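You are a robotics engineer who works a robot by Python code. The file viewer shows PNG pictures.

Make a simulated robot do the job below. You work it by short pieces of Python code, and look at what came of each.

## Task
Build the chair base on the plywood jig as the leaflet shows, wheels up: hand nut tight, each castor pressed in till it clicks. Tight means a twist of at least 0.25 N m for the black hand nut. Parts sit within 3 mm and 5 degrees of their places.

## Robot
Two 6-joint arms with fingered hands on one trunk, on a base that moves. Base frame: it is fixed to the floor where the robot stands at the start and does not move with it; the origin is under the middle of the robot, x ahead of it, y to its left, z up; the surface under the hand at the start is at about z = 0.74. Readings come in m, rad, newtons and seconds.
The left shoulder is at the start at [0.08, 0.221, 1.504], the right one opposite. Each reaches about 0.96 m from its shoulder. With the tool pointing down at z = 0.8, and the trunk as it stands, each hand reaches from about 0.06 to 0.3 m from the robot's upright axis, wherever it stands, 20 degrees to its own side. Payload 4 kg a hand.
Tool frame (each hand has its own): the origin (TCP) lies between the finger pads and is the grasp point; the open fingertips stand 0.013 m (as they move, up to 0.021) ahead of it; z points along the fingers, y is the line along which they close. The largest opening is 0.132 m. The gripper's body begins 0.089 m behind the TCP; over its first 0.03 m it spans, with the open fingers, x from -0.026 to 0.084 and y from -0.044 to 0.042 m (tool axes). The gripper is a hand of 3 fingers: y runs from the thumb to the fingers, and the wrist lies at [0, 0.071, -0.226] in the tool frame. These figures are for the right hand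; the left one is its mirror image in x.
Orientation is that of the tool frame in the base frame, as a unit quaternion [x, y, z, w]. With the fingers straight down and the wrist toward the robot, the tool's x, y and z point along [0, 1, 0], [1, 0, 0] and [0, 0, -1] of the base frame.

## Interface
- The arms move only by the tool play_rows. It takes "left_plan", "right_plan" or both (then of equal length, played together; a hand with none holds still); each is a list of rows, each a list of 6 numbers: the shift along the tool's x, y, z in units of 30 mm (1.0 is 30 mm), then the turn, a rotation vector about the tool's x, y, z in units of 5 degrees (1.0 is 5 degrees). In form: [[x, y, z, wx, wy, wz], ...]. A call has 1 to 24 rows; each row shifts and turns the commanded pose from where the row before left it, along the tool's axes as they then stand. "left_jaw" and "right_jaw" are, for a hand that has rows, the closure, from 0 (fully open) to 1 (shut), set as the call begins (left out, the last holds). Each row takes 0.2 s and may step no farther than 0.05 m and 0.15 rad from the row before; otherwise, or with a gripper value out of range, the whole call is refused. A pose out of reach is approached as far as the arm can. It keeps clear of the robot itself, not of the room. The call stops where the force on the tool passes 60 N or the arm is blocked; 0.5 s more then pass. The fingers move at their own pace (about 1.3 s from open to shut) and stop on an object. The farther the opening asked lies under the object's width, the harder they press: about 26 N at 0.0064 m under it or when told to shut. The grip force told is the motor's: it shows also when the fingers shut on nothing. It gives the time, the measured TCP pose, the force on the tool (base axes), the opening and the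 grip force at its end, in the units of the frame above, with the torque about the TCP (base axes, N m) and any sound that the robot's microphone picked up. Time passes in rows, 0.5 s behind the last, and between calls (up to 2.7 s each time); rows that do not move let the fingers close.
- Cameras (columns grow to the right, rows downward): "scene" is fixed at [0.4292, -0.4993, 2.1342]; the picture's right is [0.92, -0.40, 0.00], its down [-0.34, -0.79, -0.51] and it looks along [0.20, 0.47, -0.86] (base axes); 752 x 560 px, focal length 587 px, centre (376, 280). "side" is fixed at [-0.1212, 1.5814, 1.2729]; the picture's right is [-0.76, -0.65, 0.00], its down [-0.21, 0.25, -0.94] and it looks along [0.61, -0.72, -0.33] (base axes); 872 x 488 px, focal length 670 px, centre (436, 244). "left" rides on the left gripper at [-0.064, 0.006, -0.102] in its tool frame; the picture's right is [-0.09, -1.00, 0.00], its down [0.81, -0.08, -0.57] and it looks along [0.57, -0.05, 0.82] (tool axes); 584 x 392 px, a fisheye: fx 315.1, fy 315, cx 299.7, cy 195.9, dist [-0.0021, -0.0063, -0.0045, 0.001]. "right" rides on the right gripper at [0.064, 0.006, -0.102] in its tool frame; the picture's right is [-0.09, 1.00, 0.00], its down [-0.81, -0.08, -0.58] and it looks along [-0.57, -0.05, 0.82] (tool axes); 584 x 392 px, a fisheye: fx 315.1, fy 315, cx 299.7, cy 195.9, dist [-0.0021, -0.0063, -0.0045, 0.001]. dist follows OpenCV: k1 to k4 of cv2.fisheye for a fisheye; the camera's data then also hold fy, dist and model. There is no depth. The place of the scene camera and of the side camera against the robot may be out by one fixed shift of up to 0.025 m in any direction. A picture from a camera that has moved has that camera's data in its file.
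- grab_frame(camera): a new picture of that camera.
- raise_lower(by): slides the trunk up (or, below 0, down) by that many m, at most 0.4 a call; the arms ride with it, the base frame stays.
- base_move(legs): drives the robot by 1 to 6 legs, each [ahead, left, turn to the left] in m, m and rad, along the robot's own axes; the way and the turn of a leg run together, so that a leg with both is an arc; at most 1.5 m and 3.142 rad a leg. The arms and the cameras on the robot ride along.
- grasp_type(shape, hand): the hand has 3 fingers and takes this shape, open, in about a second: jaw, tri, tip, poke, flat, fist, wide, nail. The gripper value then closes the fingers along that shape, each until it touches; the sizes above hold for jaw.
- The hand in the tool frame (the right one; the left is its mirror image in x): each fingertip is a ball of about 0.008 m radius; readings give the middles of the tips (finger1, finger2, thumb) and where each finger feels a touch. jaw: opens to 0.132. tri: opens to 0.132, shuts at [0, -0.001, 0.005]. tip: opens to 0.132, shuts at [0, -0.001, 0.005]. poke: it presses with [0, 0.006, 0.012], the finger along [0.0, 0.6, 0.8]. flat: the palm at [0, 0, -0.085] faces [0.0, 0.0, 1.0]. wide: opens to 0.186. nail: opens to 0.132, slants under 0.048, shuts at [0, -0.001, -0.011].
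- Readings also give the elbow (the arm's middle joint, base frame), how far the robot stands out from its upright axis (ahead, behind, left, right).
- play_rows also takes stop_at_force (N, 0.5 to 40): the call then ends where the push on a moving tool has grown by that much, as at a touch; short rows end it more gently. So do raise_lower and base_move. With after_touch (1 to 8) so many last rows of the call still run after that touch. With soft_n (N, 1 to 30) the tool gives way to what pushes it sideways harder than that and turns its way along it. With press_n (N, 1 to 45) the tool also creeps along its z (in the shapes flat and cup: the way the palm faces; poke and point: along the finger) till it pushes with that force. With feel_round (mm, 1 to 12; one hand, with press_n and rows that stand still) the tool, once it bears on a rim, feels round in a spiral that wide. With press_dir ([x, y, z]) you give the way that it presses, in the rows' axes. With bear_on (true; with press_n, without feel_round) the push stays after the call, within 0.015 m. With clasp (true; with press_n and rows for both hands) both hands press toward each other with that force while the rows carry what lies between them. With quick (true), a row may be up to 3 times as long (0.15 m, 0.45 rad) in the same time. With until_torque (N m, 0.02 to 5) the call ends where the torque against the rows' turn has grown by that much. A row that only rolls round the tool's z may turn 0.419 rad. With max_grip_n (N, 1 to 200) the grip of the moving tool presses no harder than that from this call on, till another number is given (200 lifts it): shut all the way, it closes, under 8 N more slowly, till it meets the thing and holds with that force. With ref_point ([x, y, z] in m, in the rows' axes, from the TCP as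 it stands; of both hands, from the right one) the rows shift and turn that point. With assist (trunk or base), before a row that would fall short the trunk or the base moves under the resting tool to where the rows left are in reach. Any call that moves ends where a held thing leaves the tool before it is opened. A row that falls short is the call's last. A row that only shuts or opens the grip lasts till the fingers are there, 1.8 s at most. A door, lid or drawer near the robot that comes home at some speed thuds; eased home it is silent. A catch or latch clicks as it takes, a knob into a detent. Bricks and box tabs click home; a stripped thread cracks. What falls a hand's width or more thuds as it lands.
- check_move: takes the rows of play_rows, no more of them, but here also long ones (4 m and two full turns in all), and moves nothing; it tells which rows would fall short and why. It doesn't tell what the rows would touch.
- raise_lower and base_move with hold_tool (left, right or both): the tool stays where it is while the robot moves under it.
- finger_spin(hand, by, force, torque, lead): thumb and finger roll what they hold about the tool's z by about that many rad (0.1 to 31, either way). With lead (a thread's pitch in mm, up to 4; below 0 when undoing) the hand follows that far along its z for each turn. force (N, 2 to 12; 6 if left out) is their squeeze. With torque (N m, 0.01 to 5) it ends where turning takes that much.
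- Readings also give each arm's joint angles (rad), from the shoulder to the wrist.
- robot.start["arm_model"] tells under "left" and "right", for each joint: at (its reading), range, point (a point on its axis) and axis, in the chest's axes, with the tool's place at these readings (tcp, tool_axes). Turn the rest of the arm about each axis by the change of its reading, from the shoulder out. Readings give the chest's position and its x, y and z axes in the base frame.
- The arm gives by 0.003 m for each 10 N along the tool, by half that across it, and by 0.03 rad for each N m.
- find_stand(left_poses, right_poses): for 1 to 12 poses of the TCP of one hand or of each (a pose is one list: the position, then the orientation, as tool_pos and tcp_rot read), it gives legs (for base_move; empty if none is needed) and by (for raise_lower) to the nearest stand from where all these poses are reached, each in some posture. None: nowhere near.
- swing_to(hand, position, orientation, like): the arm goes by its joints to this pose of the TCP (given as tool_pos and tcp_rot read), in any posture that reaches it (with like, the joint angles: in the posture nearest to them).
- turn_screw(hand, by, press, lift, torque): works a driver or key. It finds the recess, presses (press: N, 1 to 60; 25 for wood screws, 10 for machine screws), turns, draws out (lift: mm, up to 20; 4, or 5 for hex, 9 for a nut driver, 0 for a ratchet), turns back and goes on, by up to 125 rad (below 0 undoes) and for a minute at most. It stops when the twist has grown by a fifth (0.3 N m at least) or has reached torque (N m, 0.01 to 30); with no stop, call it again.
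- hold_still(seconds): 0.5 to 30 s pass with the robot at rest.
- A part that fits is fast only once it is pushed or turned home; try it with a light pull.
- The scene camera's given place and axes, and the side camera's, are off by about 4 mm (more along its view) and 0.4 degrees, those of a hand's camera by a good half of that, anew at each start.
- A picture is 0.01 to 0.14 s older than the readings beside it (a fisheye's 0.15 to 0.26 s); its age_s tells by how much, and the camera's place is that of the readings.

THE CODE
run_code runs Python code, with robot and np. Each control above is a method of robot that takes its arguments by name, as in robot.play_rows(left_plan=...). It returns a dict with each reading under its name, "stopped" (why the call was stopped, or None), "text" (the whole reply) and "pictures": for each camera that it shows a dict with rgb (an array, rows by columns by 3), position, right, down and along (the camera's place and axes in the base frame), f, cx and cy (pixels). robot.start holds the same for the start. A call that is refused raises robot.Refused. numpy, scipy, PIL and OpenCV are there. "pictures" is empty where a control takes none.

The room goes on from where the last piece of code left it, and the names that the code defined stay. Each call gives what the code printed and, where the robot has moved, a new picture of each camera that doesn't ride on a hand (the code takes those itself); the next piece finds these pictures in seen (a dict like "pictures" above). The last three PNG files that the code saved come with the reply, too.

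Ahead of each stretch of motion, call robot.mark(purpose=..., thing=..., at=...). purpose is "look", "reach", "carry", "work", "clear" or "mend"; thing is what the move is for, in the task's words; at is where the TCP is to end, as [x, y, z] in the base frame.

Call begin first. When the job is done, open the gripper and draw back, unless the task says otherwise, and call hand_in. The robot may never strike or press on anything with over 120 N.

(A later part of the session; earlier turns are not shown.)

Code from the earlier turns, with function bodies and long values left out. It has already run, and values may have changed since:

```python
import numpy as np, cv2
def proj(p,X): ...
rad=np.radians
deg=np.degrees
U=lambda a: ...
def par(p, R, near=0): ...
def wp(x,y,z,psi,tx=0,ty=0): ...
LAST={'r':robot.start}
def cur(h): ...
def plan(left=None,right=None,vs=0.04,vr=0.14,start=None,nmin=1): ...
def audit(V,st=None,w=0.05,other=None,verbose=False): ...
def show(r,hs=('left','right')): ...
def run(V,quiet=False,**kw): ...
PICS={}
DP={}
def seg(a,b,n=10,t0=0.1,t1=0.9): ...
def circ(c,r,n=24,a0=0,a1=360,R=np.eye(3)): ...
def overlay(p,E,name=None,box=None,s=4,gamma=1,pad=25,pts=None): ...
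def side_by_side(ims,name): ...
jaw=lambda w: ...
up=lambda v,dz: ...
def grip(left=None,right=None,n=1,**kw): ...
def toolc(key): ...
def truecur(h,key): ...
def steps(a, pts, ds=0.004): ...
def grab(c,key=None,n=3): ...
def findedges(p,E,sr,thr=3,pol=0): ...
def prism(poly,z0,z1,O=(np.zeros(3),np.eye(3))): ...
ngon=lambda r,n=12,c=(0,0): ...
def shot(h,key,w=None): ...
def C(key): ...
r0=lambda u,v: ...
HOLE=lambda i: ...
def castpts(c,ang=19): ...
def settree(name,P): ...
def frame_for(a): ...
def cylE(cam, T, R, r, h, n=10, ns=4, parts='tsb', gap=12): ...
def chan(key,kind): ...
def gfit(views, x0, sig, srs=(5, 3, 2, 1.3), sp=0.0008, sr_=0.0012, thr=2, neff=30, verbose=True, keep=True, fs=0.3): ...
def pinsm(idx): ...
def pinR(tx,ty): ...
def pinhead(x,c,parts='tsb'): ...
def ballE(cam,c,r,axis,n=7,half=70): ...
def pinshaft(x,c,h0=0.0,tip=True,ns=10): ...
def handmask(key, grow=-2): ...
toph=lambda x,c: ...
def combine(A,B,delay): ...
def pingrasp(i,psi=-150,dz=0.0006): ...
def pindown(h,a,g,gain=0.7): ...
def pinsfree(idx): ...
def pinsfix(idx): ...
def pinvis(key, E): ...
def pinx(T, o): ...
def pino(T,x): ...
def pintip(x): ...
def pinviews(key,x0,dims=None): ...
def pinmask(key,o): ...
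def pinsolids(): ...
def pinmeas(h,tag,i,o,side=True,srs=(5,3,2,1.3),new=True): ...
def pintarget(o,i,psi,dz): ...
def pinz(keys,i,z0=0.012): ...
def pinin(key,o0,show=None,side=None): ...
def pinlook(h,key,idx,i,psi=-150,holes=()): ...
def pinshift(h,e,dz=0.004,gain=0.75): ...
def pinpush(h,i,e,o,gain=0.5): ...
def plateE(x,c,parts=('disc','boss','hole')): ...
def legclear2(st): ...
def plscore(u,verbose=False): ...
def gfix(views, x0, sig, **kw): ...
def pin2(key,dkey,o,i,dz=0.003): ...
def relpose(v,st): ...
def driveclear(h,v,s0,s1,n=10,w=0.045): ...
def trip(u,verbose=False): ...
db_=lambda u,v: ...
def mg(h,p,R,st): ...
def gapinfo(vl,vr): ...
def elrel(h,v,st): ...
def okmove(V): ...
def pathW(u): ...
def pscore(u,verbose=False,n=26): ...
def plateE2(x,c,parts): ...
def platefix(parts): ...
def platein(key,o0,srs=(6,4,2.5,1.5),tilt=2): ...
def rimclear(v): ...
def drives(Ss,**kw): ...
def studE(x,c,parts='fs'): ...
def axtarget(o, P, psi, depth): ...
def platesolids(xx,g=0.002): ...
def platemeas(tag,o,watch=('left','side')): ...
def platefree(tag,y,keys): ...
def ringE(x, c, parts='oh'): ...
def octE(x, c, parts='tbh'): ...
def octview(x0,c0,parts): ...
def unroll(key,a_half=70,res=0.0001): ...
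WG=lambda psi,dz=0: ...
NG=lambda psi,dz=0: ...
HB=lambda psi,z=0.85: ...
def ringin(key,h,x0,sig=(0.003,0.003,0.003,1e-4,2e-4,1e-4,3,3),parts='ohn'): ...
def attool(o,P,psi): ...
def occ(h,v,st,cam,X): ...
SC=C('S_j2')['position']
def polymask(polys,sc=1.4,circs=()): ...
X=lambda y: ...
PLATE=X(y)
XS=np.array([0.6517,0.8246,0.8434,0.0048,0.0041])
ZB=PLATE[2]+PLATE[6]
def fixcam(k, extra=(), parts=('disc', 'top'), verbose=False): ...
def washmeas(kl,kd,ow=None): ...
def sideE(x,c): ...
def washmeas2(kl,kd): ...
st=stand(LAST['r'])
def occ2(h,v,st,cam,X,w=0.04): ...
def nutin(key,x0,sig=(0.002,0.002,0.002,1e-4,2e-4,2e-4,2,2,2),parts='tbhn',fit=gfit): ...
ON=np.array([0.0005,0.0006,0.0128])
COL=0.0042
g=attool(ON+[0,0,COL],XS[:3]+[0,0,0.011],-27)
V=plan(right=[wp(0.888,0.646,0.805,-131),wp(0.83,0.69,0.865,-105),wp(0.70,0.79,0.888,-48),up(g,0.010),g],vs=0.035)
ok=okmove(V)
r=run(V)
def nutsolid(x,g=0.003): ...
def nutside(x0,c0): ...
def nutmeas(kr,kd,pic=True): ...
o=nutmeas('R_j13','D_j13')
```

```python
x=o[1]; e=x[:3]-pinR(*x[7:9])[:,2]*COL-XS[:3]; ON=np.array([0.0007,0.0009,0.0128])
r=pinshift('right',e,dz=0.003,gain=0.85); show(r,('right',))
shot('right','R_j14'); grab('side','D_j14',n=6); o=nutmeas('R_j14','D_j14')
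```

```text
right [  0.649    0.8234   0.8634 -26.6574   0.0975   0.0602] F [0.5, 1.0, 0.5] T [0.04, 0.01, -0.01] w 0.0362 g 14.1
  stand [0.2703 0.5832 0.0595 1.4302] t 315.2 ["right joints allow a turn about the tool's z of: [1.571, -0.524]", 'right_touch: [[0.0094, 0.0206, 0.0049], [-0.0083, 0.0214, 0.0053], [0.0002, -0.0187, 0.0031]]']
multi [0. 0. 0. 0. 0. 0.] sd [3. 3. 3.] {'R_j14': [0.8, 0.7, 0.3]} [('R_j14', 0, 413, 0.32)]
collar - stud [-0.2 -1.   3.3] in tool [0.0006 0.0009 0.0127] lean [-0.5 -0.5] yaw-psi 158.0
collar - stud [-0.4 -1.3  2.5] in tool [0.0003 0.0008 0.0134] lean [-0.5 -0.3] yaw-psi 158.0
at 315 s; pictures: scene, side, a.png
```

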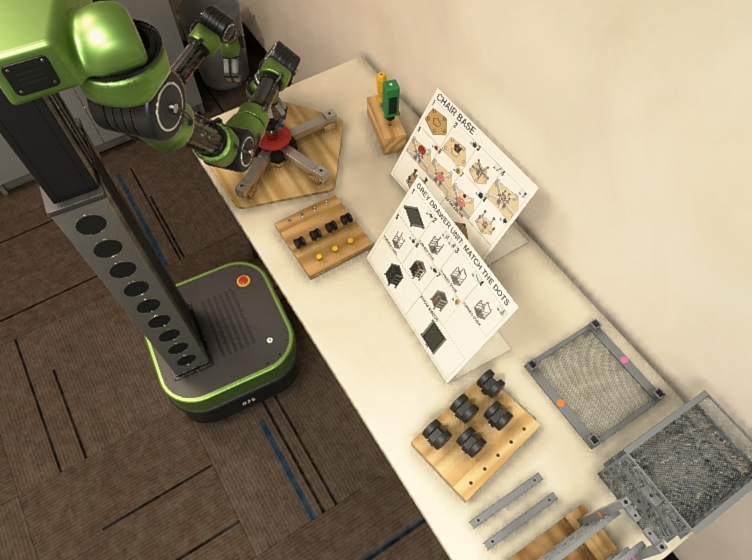

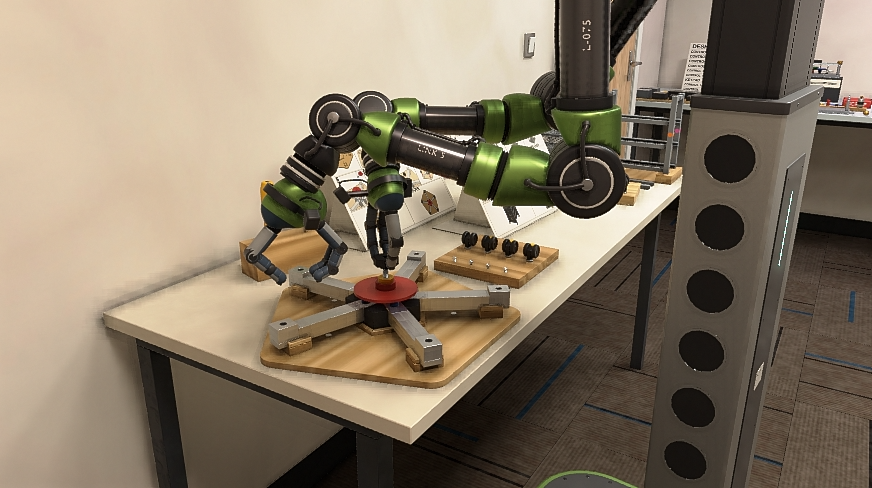

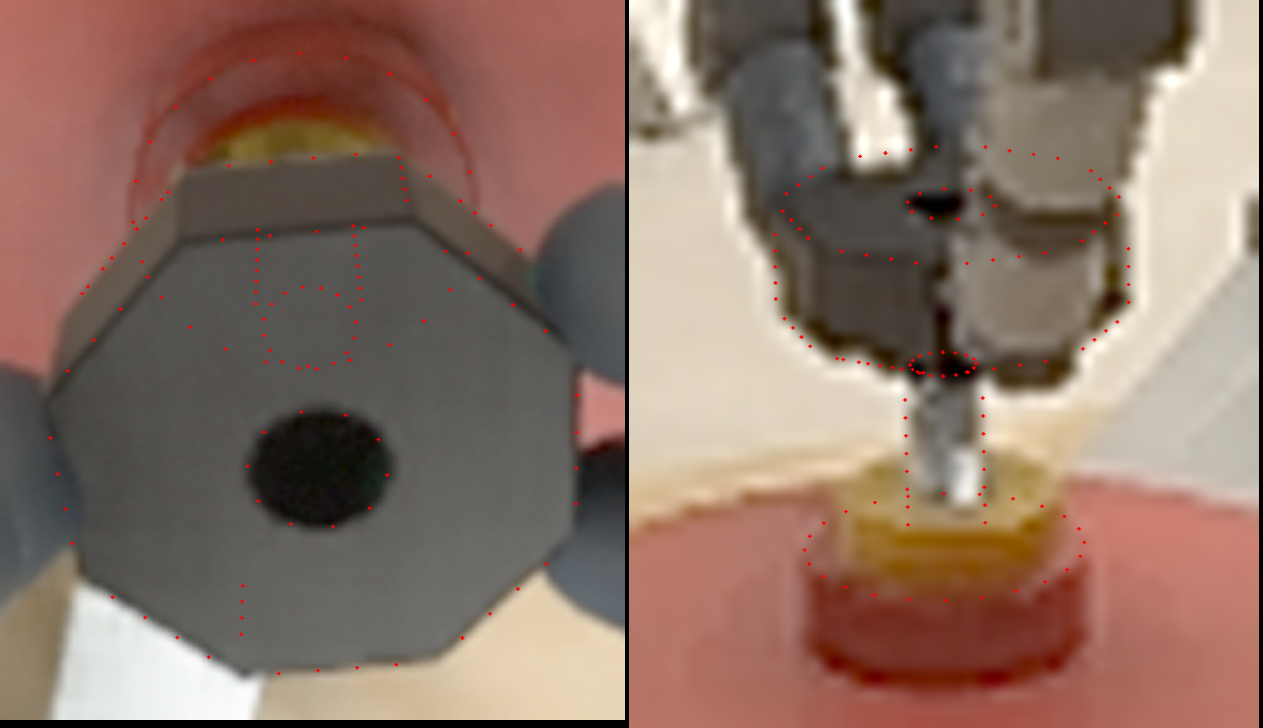

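```python
a=cur('right'); sh=np.array([0.0003,0.0011,0,0,0,0])
V={'right':np.vstack([steps(a,[up(a+sh,-0.0006),up(a+sh,-0.002)],0.002),steps(up(a+sh,-0.002),[up(a+sh,-0.019)],0.002)[1:]])}
r=run(V,stop_at_force=3); print(r['text'][-400:])
shot('right','R_j15'); grab('side','D_j15',n=6); o=nutmeas('R_j15','D_j15')
```

```text
STOPPED: stopped in row 9 (right hand): the force on the tool changed by as much as was asked; the commanded pose now lies on the row's line, as far along as the tool got
right [  0.651    0.8251   0.8519 -26.6574   0.1951   0.1203] F [-0.2, -1.2, 0.4] T [-0.06, -0.11, -0.01] w 0.0363 g 14.3
  stand [0.2701 0.5831 0.0595 1.4301] t 317.6 ["right joints allow a turn about the tool's z of: [1.571, -0.698]", "stopped in row 9 (right hand): the force on the tool changed by as much as was asked; the commanded pose now lies on the row's line, as far along as the tool got", 'right_touch: [[0.0079, 0.0207, 0.0044], [-0.0073, 0.0214, 0.005], [0.0007, -0.0191, 0.0043]]']
, up): [-0.683, 0.157]
robot x, y, heading: [0.2741, 0.5822, 0.059]
stands out: [0.519, 0.29, 0.505, 0.32]
chest position: [0.2741, 0.5833, 1.4301]
chest axes: [[0.9982, 0.0595, -0.0016], [-0.0596, 0.9982, -0.0013], [0.0015, 0.0014, 1.0]]
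stopped in row 9 (right hand): the force on the tool changed by as much as was asked; the commanded pose now lies on the row's line, as far along as the tool got
multi [0. 0. 0. 0. 0. 0.] sd [3. 3. 3.] {'R_j15': [-0.5, -0.3, -0.6]} [('R_j15', 0, 425, 0.32)]
collar - stud [ 0.4  0.3 -8.8] in tool [0.0012 0.0009 0.012 ] lean [-1.6 -0.6] yaw-psi 159.1
collar - stud [ 0.3  0.3 -8.9] in tool [0.0011 0.0008 0.0122] lean [-1.6 -0.8] yaw-psi 159.3
at 318 s; pictures: scene, side, a.png
```

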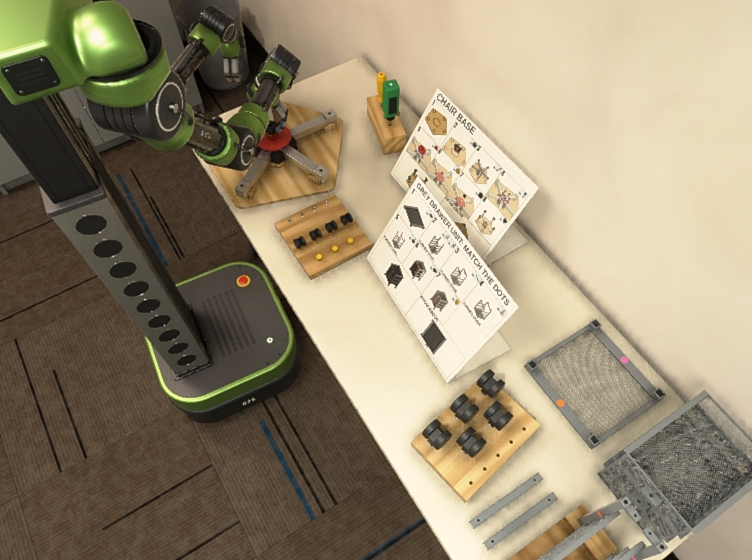

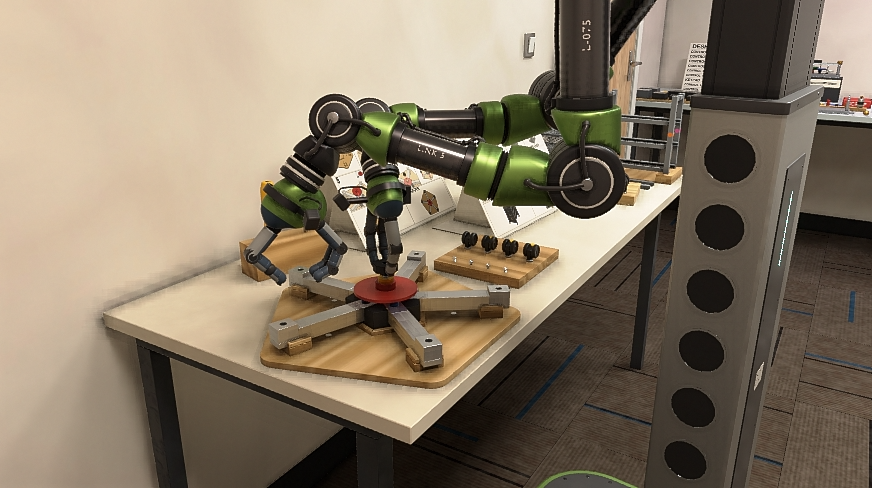

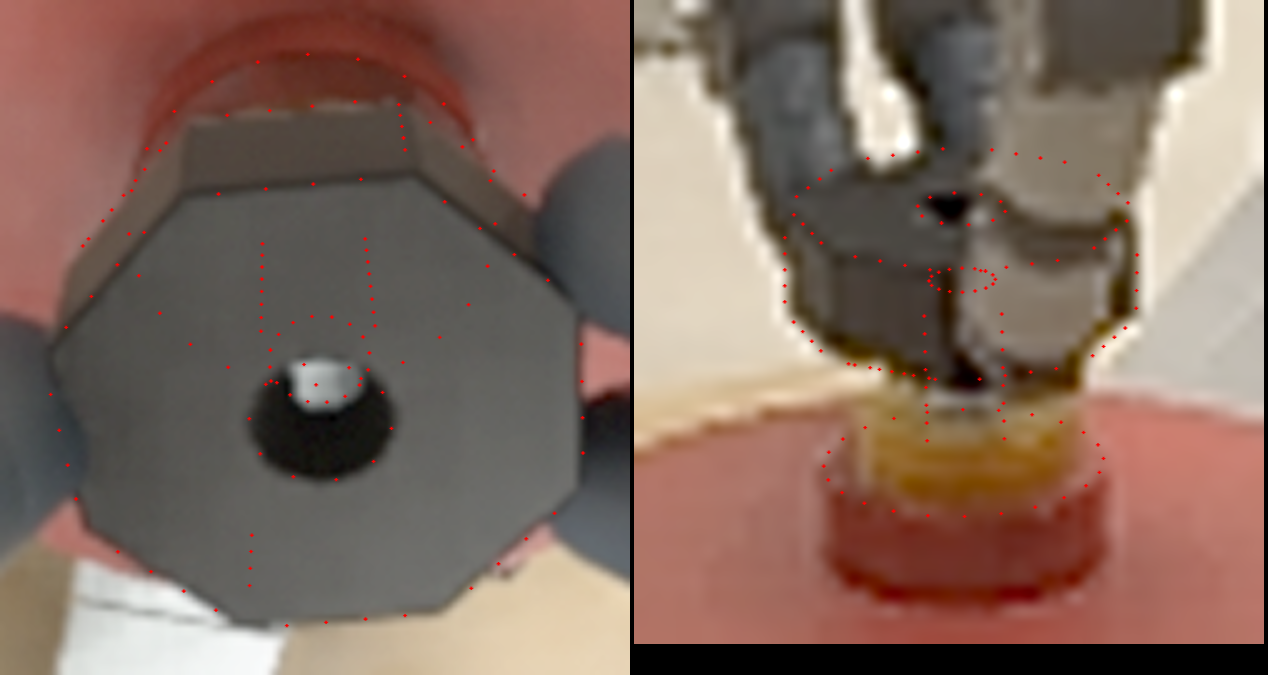

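```python
robot.mark(purpose='work',thing='black hand nut',at=[float(XS[0]),float(XS[1]),0.844])
N0=o[1].copy(); z0=cur('right')
r=robot.finger_spin(hand='right',by=6.3,lead=1.5,torque=0.35); LAST['r']=r; print(r['text'])
shot('right','R_j16'); grab('side','D_j16',n=6)
side_by_side([cv2.resize(PICS['R_j16']['rgb'],None,fx=1.6,fy=1.6),overlay(C('D_j16'),None,None,box=(350,230,420,305),s=9,gamma=0.6)],'/tmp/a.png')
```

```text
clock: 360.9
left_tool_pos: [0.6211, 1.0317, 0.8883]
left_tcp_rot: [0.976, -0.218, -0.002, 0.0]
left_force: [0.1, 0.4, 0.1]
left_mean force: [0.04, -0.03, 0.1]
left_torque: [-0.03, -0.02, -0.03]
left_gripper_width: 0.0363
left_grip_force: 0.1
left_shape: nail
left_fingertips: [[-0.0115, 0.0255, -0.0108], [0.0123, 0.0266, -0.0112], [0.0003, -0.0269, -0.0122]]
left_joint angles: [0.508, -0.209, 0.0, 2.065, -0.372, -1.26, -2.573]
left_elbow: [0.3046, 0.7867, 1.0561]
right_tool_pos: [0.6512, 0.8248, 0.8509]
right_tcp_rot: [1.0, 0.023, 0.001, 0.004]
right_force: [-0.2, 0.1, -0.1]
right_mean force: [0.3, -0.09, -0.04]
right_torque: [-0.01, 0.01, 0.0]
right_gripper_width: 0.0482
right_grip_force: 0.1
right_shape: tip
right_fingertips: [[0.0122, 0.0326, 0.0057], [-0.0121, 0.0318, 0.0052], [0.0003, -0.0338, 0.0039]]
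right_joint angles: [-0.876, 0.278, 0.0, 1.395, 0.456, -1.141, 2.382]
right_elbow: [0.4469, 0.4823, 1.0797]
trunk travel left (down, up): [-0.683, 0.157]
robot x, y, heading: [0.2741, 0.5822, 0.059]
stands out: [0.481, 0.29, 0.505, 0.32]
chest position: [0.274, 0.5831, 1.4302]
chest axes: [[0.9982, 0.0595, -0.0015], [-0.0595, 0.9982, -0.0012], [0.0014, 0.0013, 1.0]]
fingers rolled: 6.301
strokes: 6
at 361 s; pictures: scene, side, a.png
```

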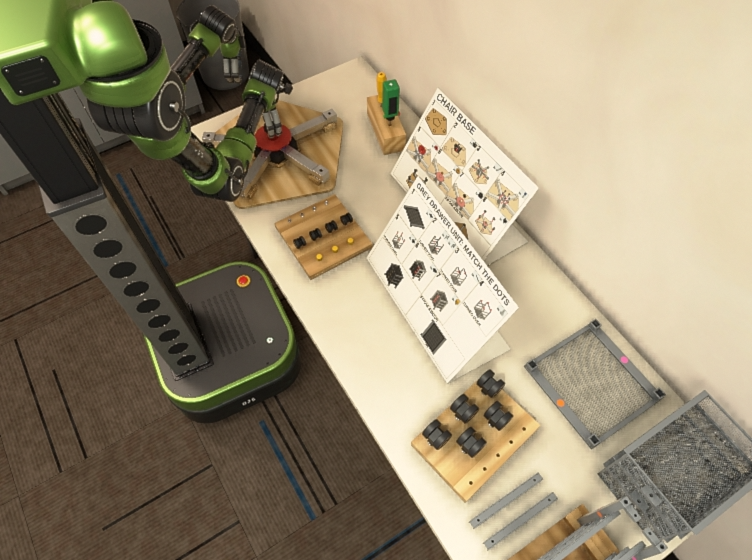

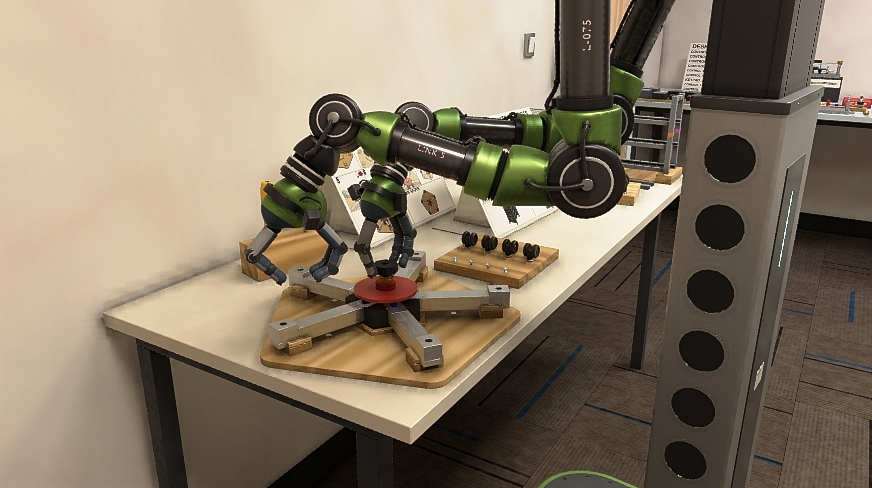

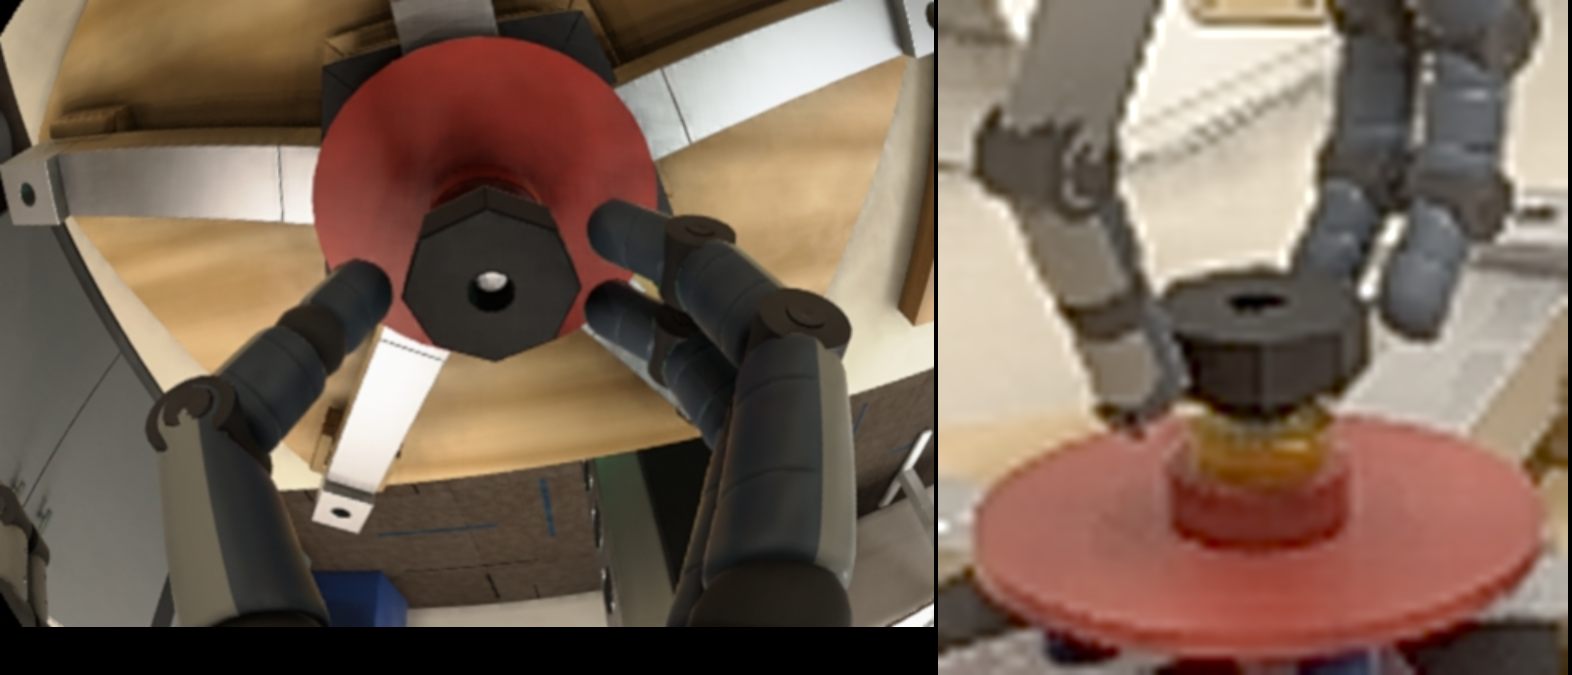

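```python
def nutfree(kr,kd,x0,pic=True):
    # the nut on the stud: height and yaw
    DP[kr]=np.zeros(6); fixcam(kr,nutsolid(x0),parts=('disc',)); fixcam(kd,[prism(ngon(0.04,10,x0[:2]),x0[2],x0[2]+0.25)]); best=None
    p=chan(kr,'dark')
    sc=[]
    for yaw in np.arange(0,45,3.):
        x=x0.copy(); x[6]=yaw; E=octE(x,p['position'],'tb'); q,n,ok=findedges(p,E,2.5,2); sc.append((ok.sum()-np.abs(((proj(p,E[:,:3])-q)*n).sum(1)[ok]).sum()/2.5,yaw))
    x=x0.copy(); x[6]=max(sc)[1]
    x=gfix([(kr,'dark',octview(x,C(kr)['position'],'tbhn')),(kd,'rgb',lambda x,c:np.vstack([circ(np.r_[x[:2],x[2]+x[4]],x[5],8)]))],x,[0.0003,0.0003,0.002,1e-4,1e-4,1e-4,5,0.5,0.5],srs=(5,3,1.5),sp=0.0002,sr_=0.0003,verbose=False)
    print('nut: off axis',((x[:2]-XS[:2])*1e3).round(1),'collar over washer %.1f mm'%((x[2]-COL-ZB-0.008)*1e3),'yaw',x[6].round(1),'lean',x[7:].round(1))
    if pic: side_by_side([overlay(C(k),np.vstack([octE(x,C(k)['position'],'tbhn'),plateE2(PLATE,C(k)['position'],('top',)),studE(XS,C(k)['position'],'f')]),None,s=s_,pad=10,gamma=0.55) for k,s_ in ((kr,5),(kd,14))],'/tmp/a.png')
    return x
x0=np.r_[XS[:2],N0[2]-0.0015,0.0217,0.0141,0.0054,0,0,0]; print('before %.1f'%((N0[2]-COL-ZB-0.008)*1e3),N0[6]%45)
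N1=nutfree('R_j16','D_j16',x0); print(truecur('right','R_j16'))
```

```text
before 7.4 42.59203012623399
nut: off axis [ 0.  -0.2] collar over washer 6.0 mm yaw 0.3 lean [-0.6 -0. ]
[  0.6505   0.8246   0.8491 -87.4057   0.096   -0.5259]
at 361 s; pictures: a.png
```

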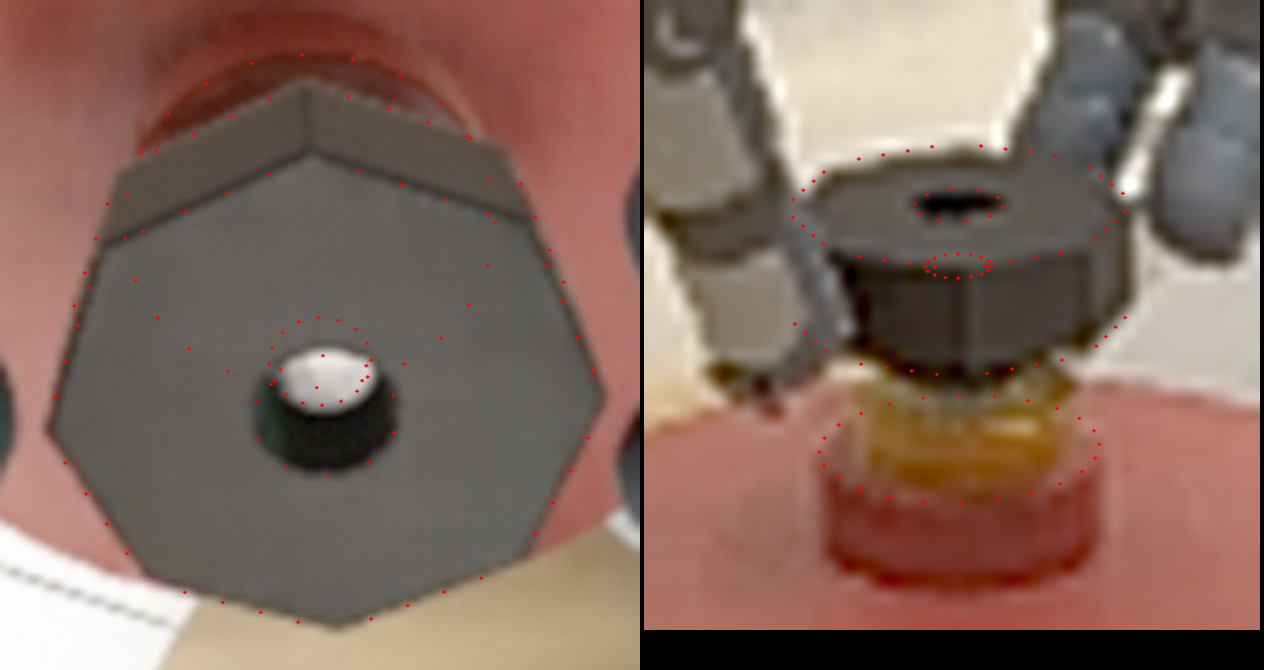

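```python
import time; t0=time.time()
r=robot.finger_spin(hand='right',by=12.6,lead=1.5,torque=0.4); LAST['r']=r; print(time.time()-t0); show(r,('right',)); print(r['text'].split('chest axes')[1])
shot('right','R_j17'); grab('side','D_j17',n=6)
x0=N1.copy(); x0[2]-=0.003; x0[7:]=0; N2=nutfree('R_j17','D_j17',x0); print(truecur('right','R_j17'))
```

```text
215.9560022354126
right [  0.65     0.8259   0.8464 -86.9068  -0.6809  -0.2476] F [-0.3, 0.5, 0.2] T [0.02, -0.03, -0.03] w 0.0469 g 0.0
  stand [0.27   0.5829 0.0595 1.4302] t 425.9 ['fingers rolled: 8.378', 'strokes: 8']
: [[0.9982, 0.0595, -0.0015], [-0.0595, 0.9982, -0.0012], [0.0014, 0.0013, 1.0]]
fingers rolled: 8.378
strokes: 8
nut: off axis [ 0.2 -0.3] collar over washer 4.1 mm yaw 24.7 lean [-0.9  0.2]
[  0.6505   0.8244   0.8453 -86.8983  -0.7313  -0.346 ]
at 426 s; pictures: scene, side, a.png
```

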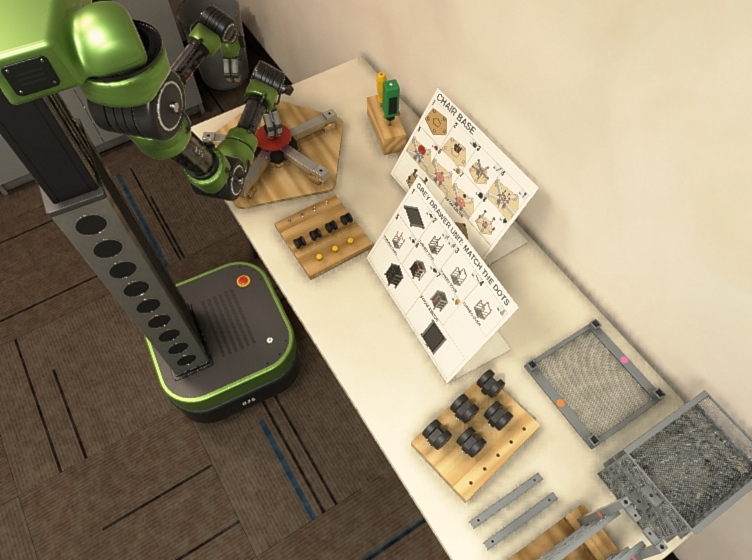

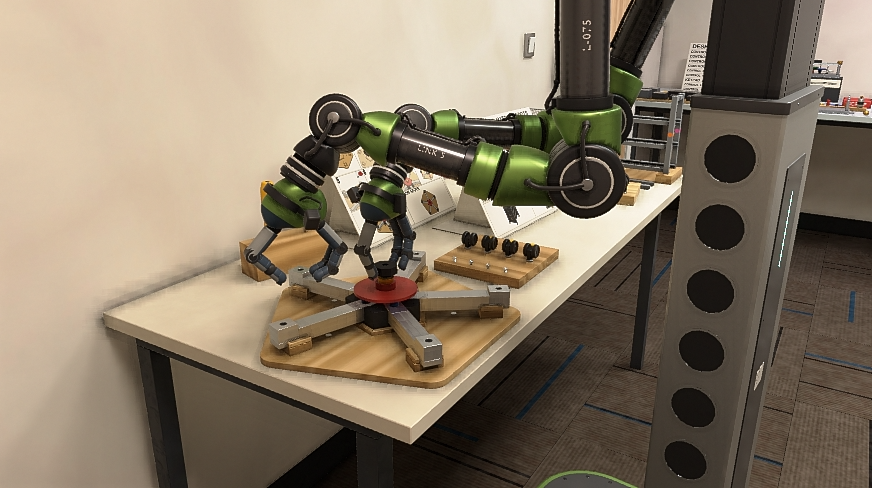

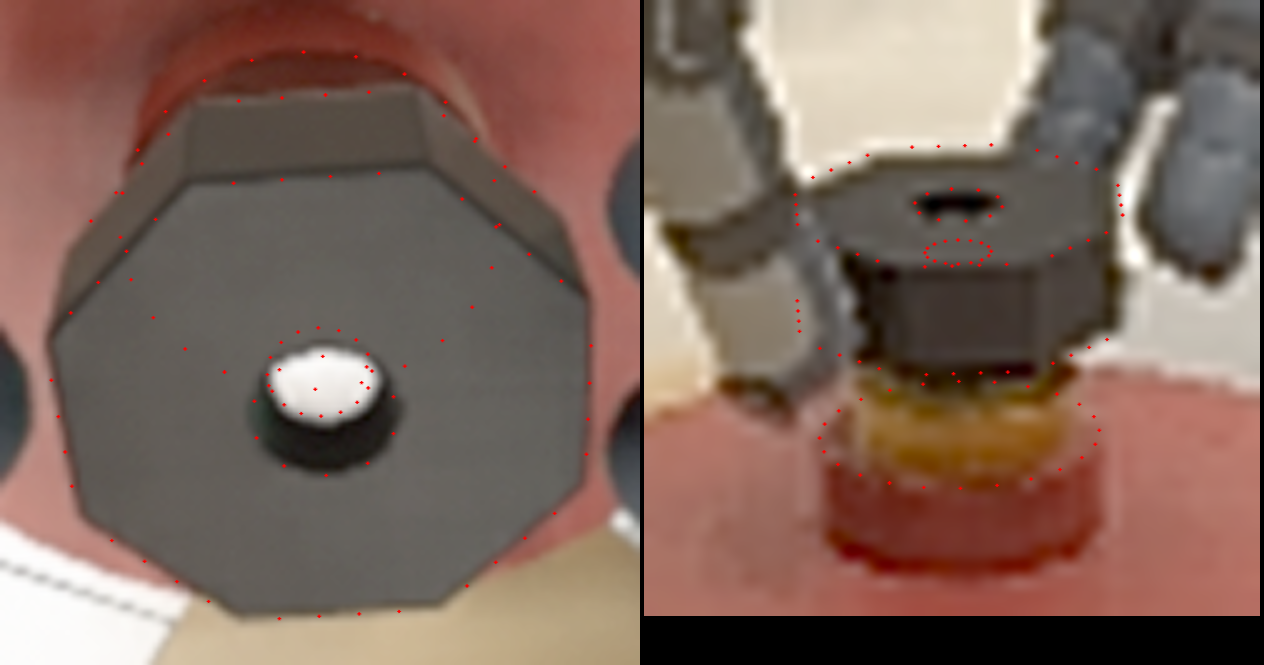

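```python
t0=time.time()
r=robot.finger_spin(hand='right',by=18.0,lead=1.2,force=9,torque=0.4); LAST['r']=r; print(time.time()-t0); show(r,('right',)); print(r['text'].split('chest axes')[1])
shot('right','R_j18'); grab('side','D_j18',n=6)
x0=N2.copy(); x0[2]-=0.0015*r['fingers rolled']/6.283; x0[7:]=0; N3=nutfree('R_j18','D_j18',x0); print(truecur('right','R_j18'))
```

```text
244.47075009346008
right [  0.6518   0.8245   0.8422 -96.1943  -1.8378  -0.0154] F [0.7, 0.2, 0.0] T [-0.03, 0.01, 0.01] w 0.048 g 0.1
  stand [0.27   0.5829 0.0595 1.4302] t 491.5 ['fingers rolled: 8.552', 'strokes: 8']
: [[0.9982, 0.0595, -0.0015], [-0.0595, 0.9982, -0.0012], [0.0014, 0.0012, 1.0]]
fingers rolled: 8.552
strokes: 8
nut: off axis [ 0.3 -0.4] collar over washer 2.1 mm yaw 37.5 lean [-0.9  0.5]
[  0.6512   0.824    0.8413 -96.2653  -1.776   -0.1024]
at 492 s; pictures: scene, side, a.png
```

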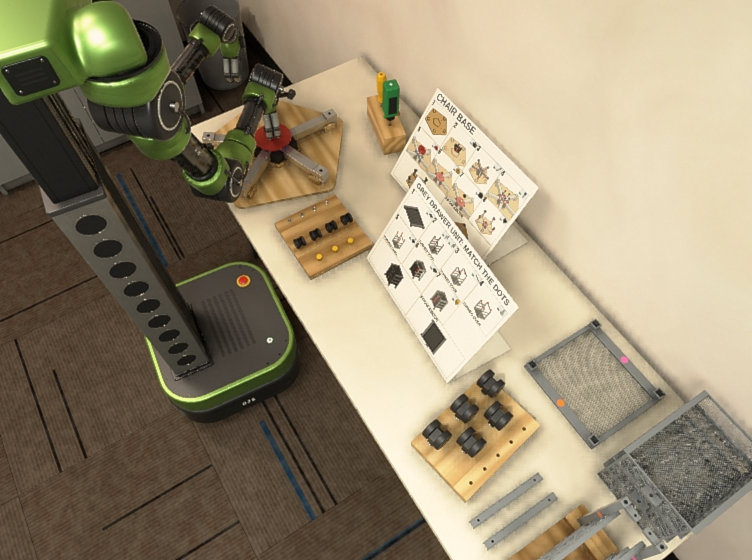

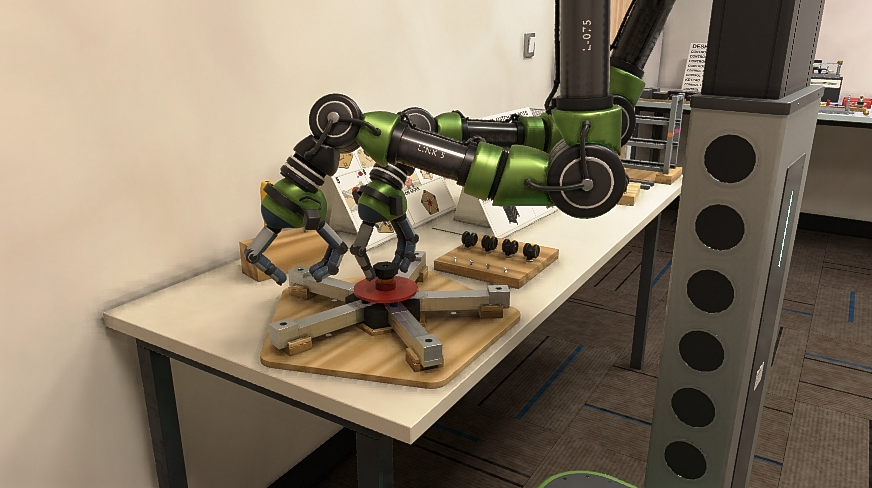

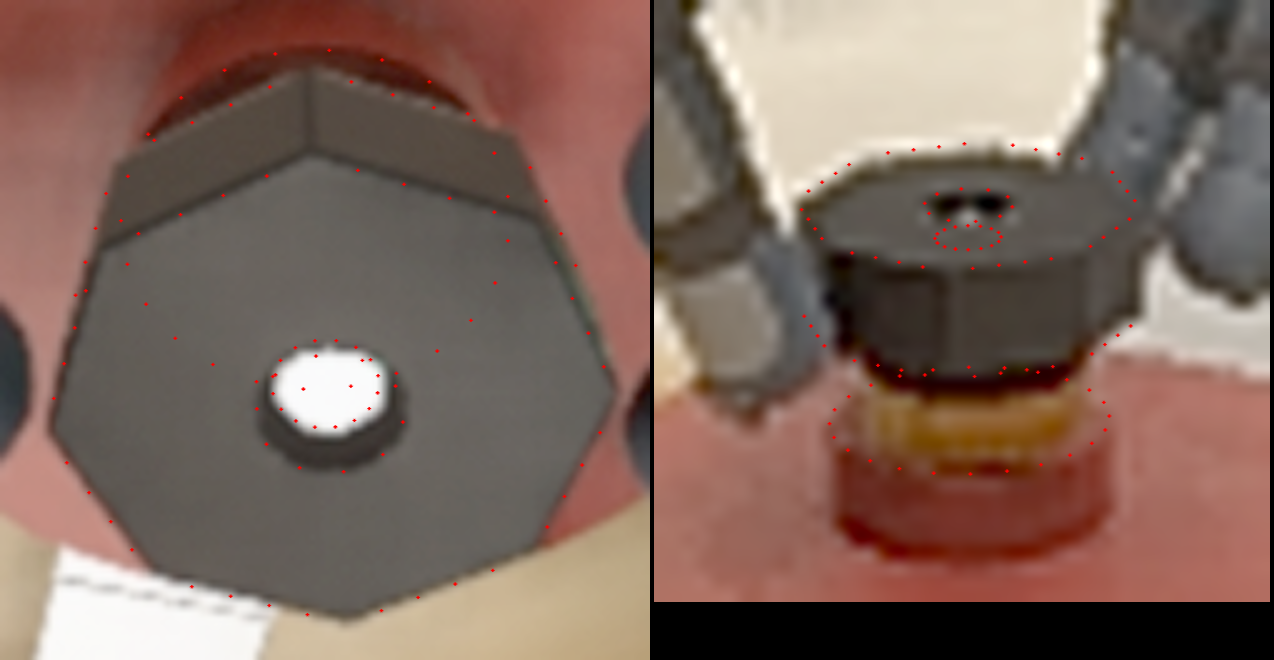

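```python
a=cur('right'); d=wp(XS[0],XS[1],0.8447,-30)-truecur('right','R_j18'); print(d)
V=plan(right=[a+d],vr=0.13); V['right']=np.vstack([V['right'][:1],V['right']]); r=run(V,right_jaw=jaw(0.056))
t0=time.time()
r=robot.finger_spin(hand='right',by=12.0,lead=1.0,force=8,torque=0.4); LAST['r']=r; print(time.time()-t0); show(r,('right',)); print(r['text'].split('chest axes')[1])
shot('right','R_j19'); grab('side','D_j19',n=6)
x0=N3.copy(); x0[2]-=0.0015*r['fingers rolled']/6.283; x0[7:]=0; N4=nutfree('R_j19','D_j19',x0); print(truecur('right','R_j19'))
```

```text
[ 0.0005  0.0006  0.0034 66.2653  1.776   0.1024]
right [  0.6536   0.8258   0.8458 -29.8994  -0.2556  -0.0156] F [0.0, 0.0, 0.5] T [0.01, 0.0, -0.01] w 0.0563 g 0.0
  stand [0.2703 0.5831 0.0595 1.4302] t 494.7 ["right joints allow a turn about the tool's z of: [1.396, -0.873]"]
161.78986382484436
STOPPED: the twist at the wrist rose to the torque asked for
right [  0.6522   0.8198   0.8465 -60.2036  -0.2439  -0.4208] F [-0.2, -0.2, 0.5] T [-0.03, 0.0, 0.0] w 0.0491 g 0.0
  stand [0.2702 0.5831 0.0595 1.4302] t 542.5 ['fingers rolled: 3.578', 'strokes: 6', 'stopped: the twist at the wrist rose to the torque asked for', 'right_touch: [-, -, [0.0012, -0.0261, 0.0044]]']
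: [[0.9982, 0.0595, -0.0016], [-0.0595, 0.9982, -0.0013], [0.0015, 0.0014, 1.0]]
fingers rolled: 3.578
strokes: 6
stopped: the twist at the wrist rose to the torque asked for
nut: off axis [ 0.3 -0.1] collar over washer 1.6 mm yaw 22.6 lean [-0.4 -0.3]
[  0.6523   0.8194   0.8444 -60.1842  -0.2213  -0.3864]
at 543 s; pictures: scene, side, a.png
```

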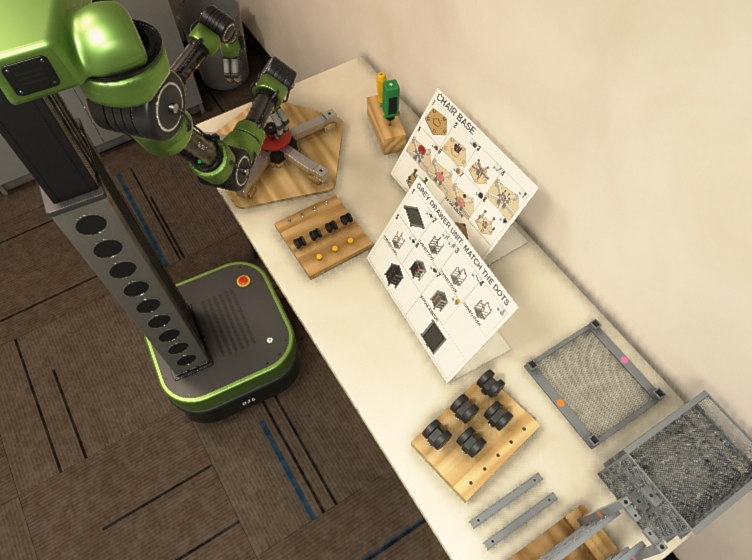

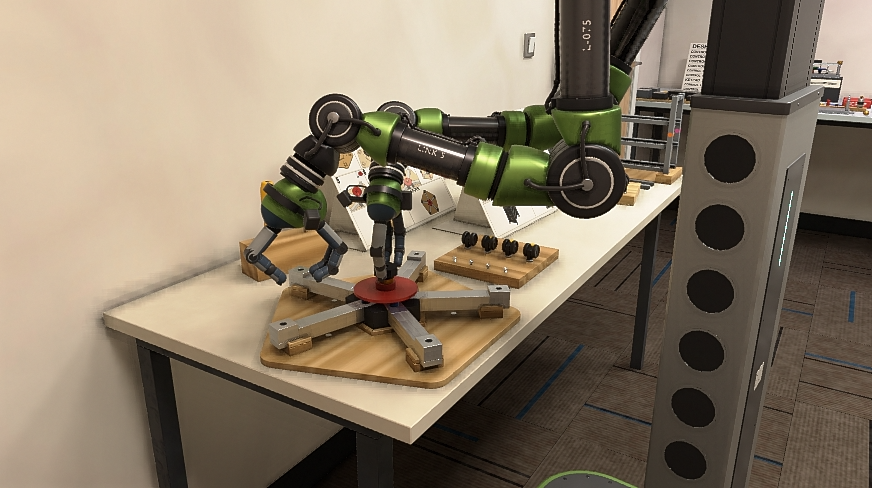

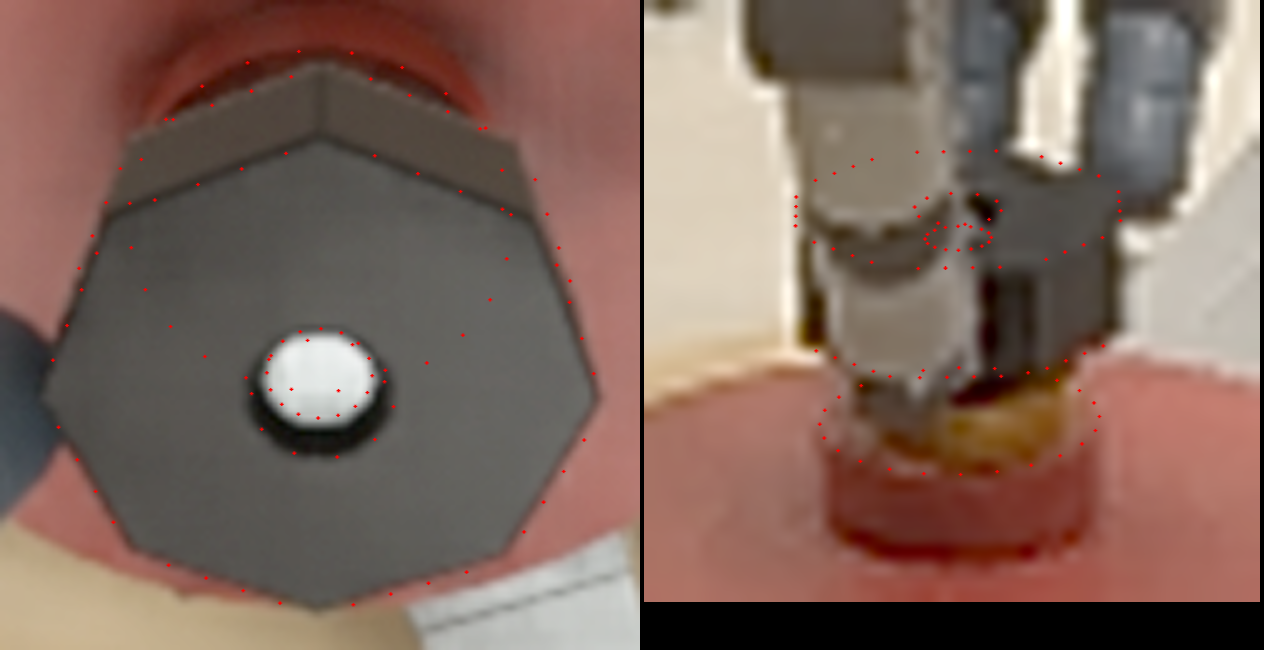

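```python
a=cur('right'); d=wp(N4[0],N4[1],0.8437,-45)-truecur('right','R_j19'); d[4:]=0; print(d)
V=plan(right=[a+d*[0.8,0.8,0.5,0.3,0,0],a+d],vr=0.08,vs=0.004); r=run(V,right_jaw=jaw(0.054))
shot('right','R_j20'); grab('side','D_j20',n=6); N5=nutfree('R_j20','D_j20',np.r_[N4[:7],0,0]); p,R=toolc('R_j20'); print('nut in tool',(R.T@(N5[:3]-p)).round(4),truecur('right','R_j20'))
```

```text
[-0.0003  0.005  -0.0007 15.1842  0.      0.    ]
right [  0.6526   0.8248   0.846  -45.0776  -0.1243  -0.2994] F [0.3, -0.2, -0.1] T [0.01, -0.02, 0.01] w 0.0537 g 0.1
  stand [0.2703 0.5831 0.0595 1.4302] t 544.1 ["right joints allow a turn about the tool's z of: [1.222, -1.222]"]
nut: off axis [-0.1 -0.4] collar over washer 0.7 mm yaw 24.6 lean [-1.  -0.1]
nut in tool [-0.0001 -0.0005  0.0127] [  0.652    0.824    0.8447 -45.148   -0.0919  -0.1616]
at 544 s; pictures: scene, side, a.png
```

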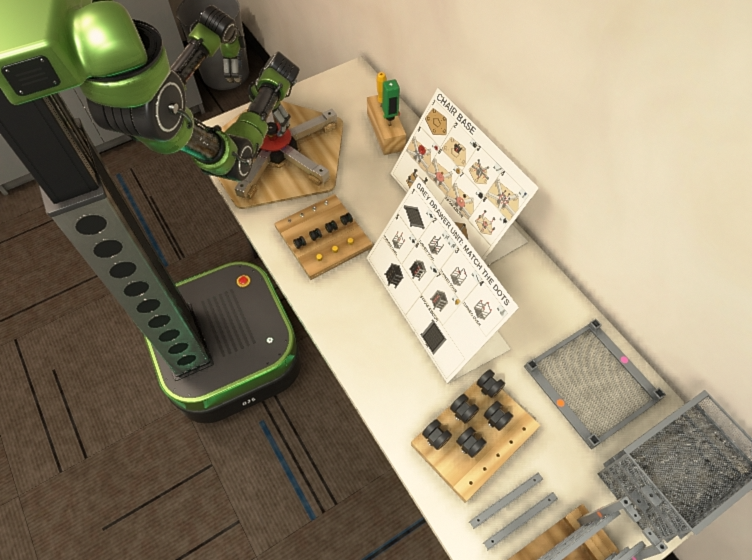

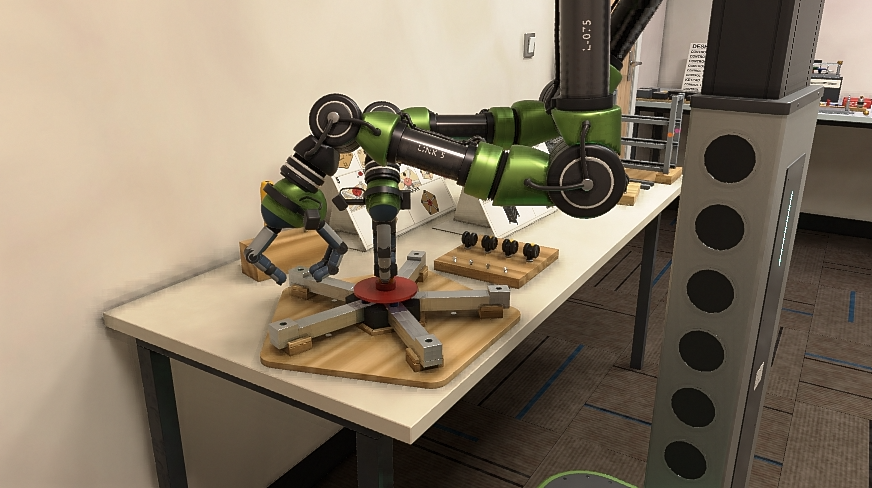

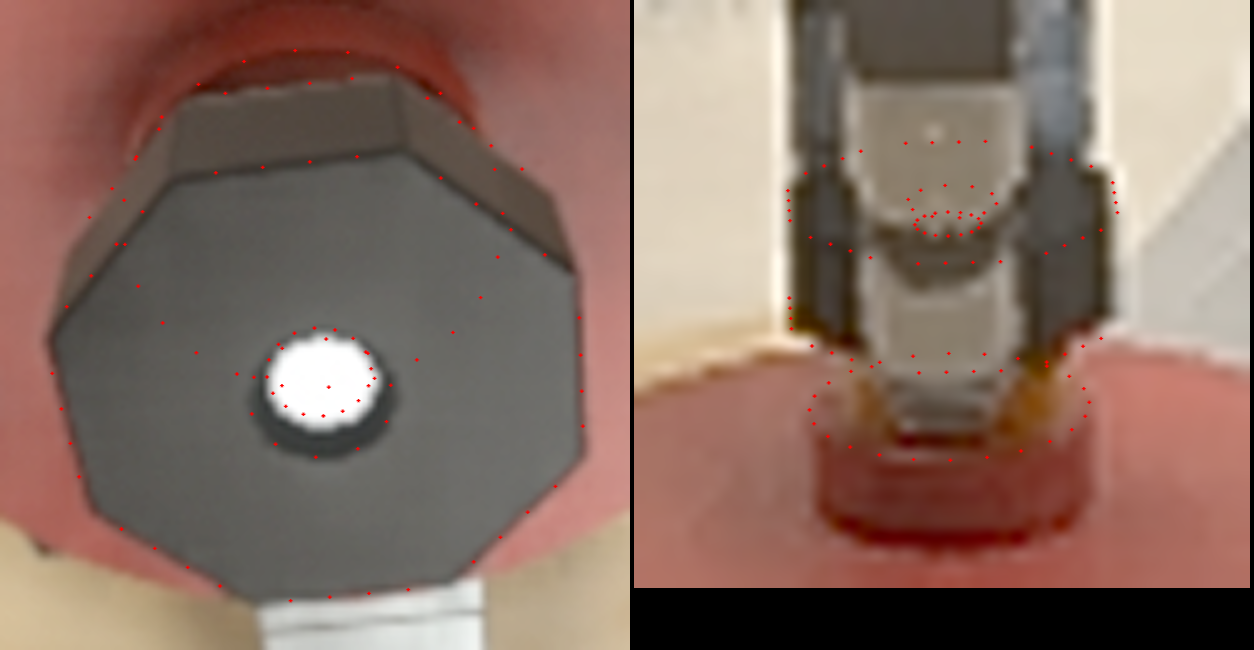

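```python
r=grip(right=1.0,n=1,max_grip_n=26); shot('right','R_j21')
r=robot.play_rows(right_plan=[[0,0,0,0,0,0.4]]*22,until_torque=0.45); LAST['r']=r; show(r,('right',)); print(r['right_fingertips'])
shot('right','R_j22'); grab('side','D_j22',n=6); N6=nutfree('R_j22','D_j22',np.r_[N5[:7],0,0]); print(truecur('right','R_j22'))
```

```text
right [  0.652    0.824    0.8452 -44.9718  -0.1239  -0.2994] F [-1.7, 1.5, 1.0] T [0.0, -0.01, 0.03] w 0.035 g 26.3
  stand [0.2704 0.5834 0.0596 1.4301] t 545.3 ["right joints allow a turn about the tool's z of: [1.222, -1.222]", 'right_touch: [[0.0075, 0.0201, 0.0053], [-0.0092, 0.0213, 0.005], [-0.0003, -0.02, 0.004]]']
  tips [[0.0126, 0.0242, 0.0048], [-0.0128, 0.0249, 0.0043], [-0.0006, -0.0257, 0.0045]]
STOPPED: stopped in row 5 (right hand): the torque grew by the amount asked; the commanded pose is now the measured one
right [  0.6516   0.8238   0.845  -50.7386  -0.0619  -0.5087] F [-2.3, 0.2, -0.2] T [-0.04, -0.01, 0.27] w 0.0348 g 26.0
  stand [0.27   0.583  0.0595 1.4302] t 547.0 ["right joints allow a turn about the tool's z of: [1.047, -1.396]", 'stopped in row 5 (right hand): the torque grew by the amount asked; the commanded pose is now the measured one', 'right_touch: [[0.0098, 0.0197, 0.0045], [-0.0077, 0.0196, 0.0048], [-0.0003, -0.0198, 0.0032]]']
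[[0.0126, 0.0242, 0.0048], [-0.0118, 0.024, 0.0052], [0.0006, -0.0258, 0.0029]]
nut: off axis [-0.3 -0.1] collar over washer 0.8 mm yaw 23.1 lean [-1.2 -0.2]
[  0.6511   0.8246   0.8437 -51.2384  -0.033   -0.5575]
at 547 s; pictures: scene, side, a.png
```

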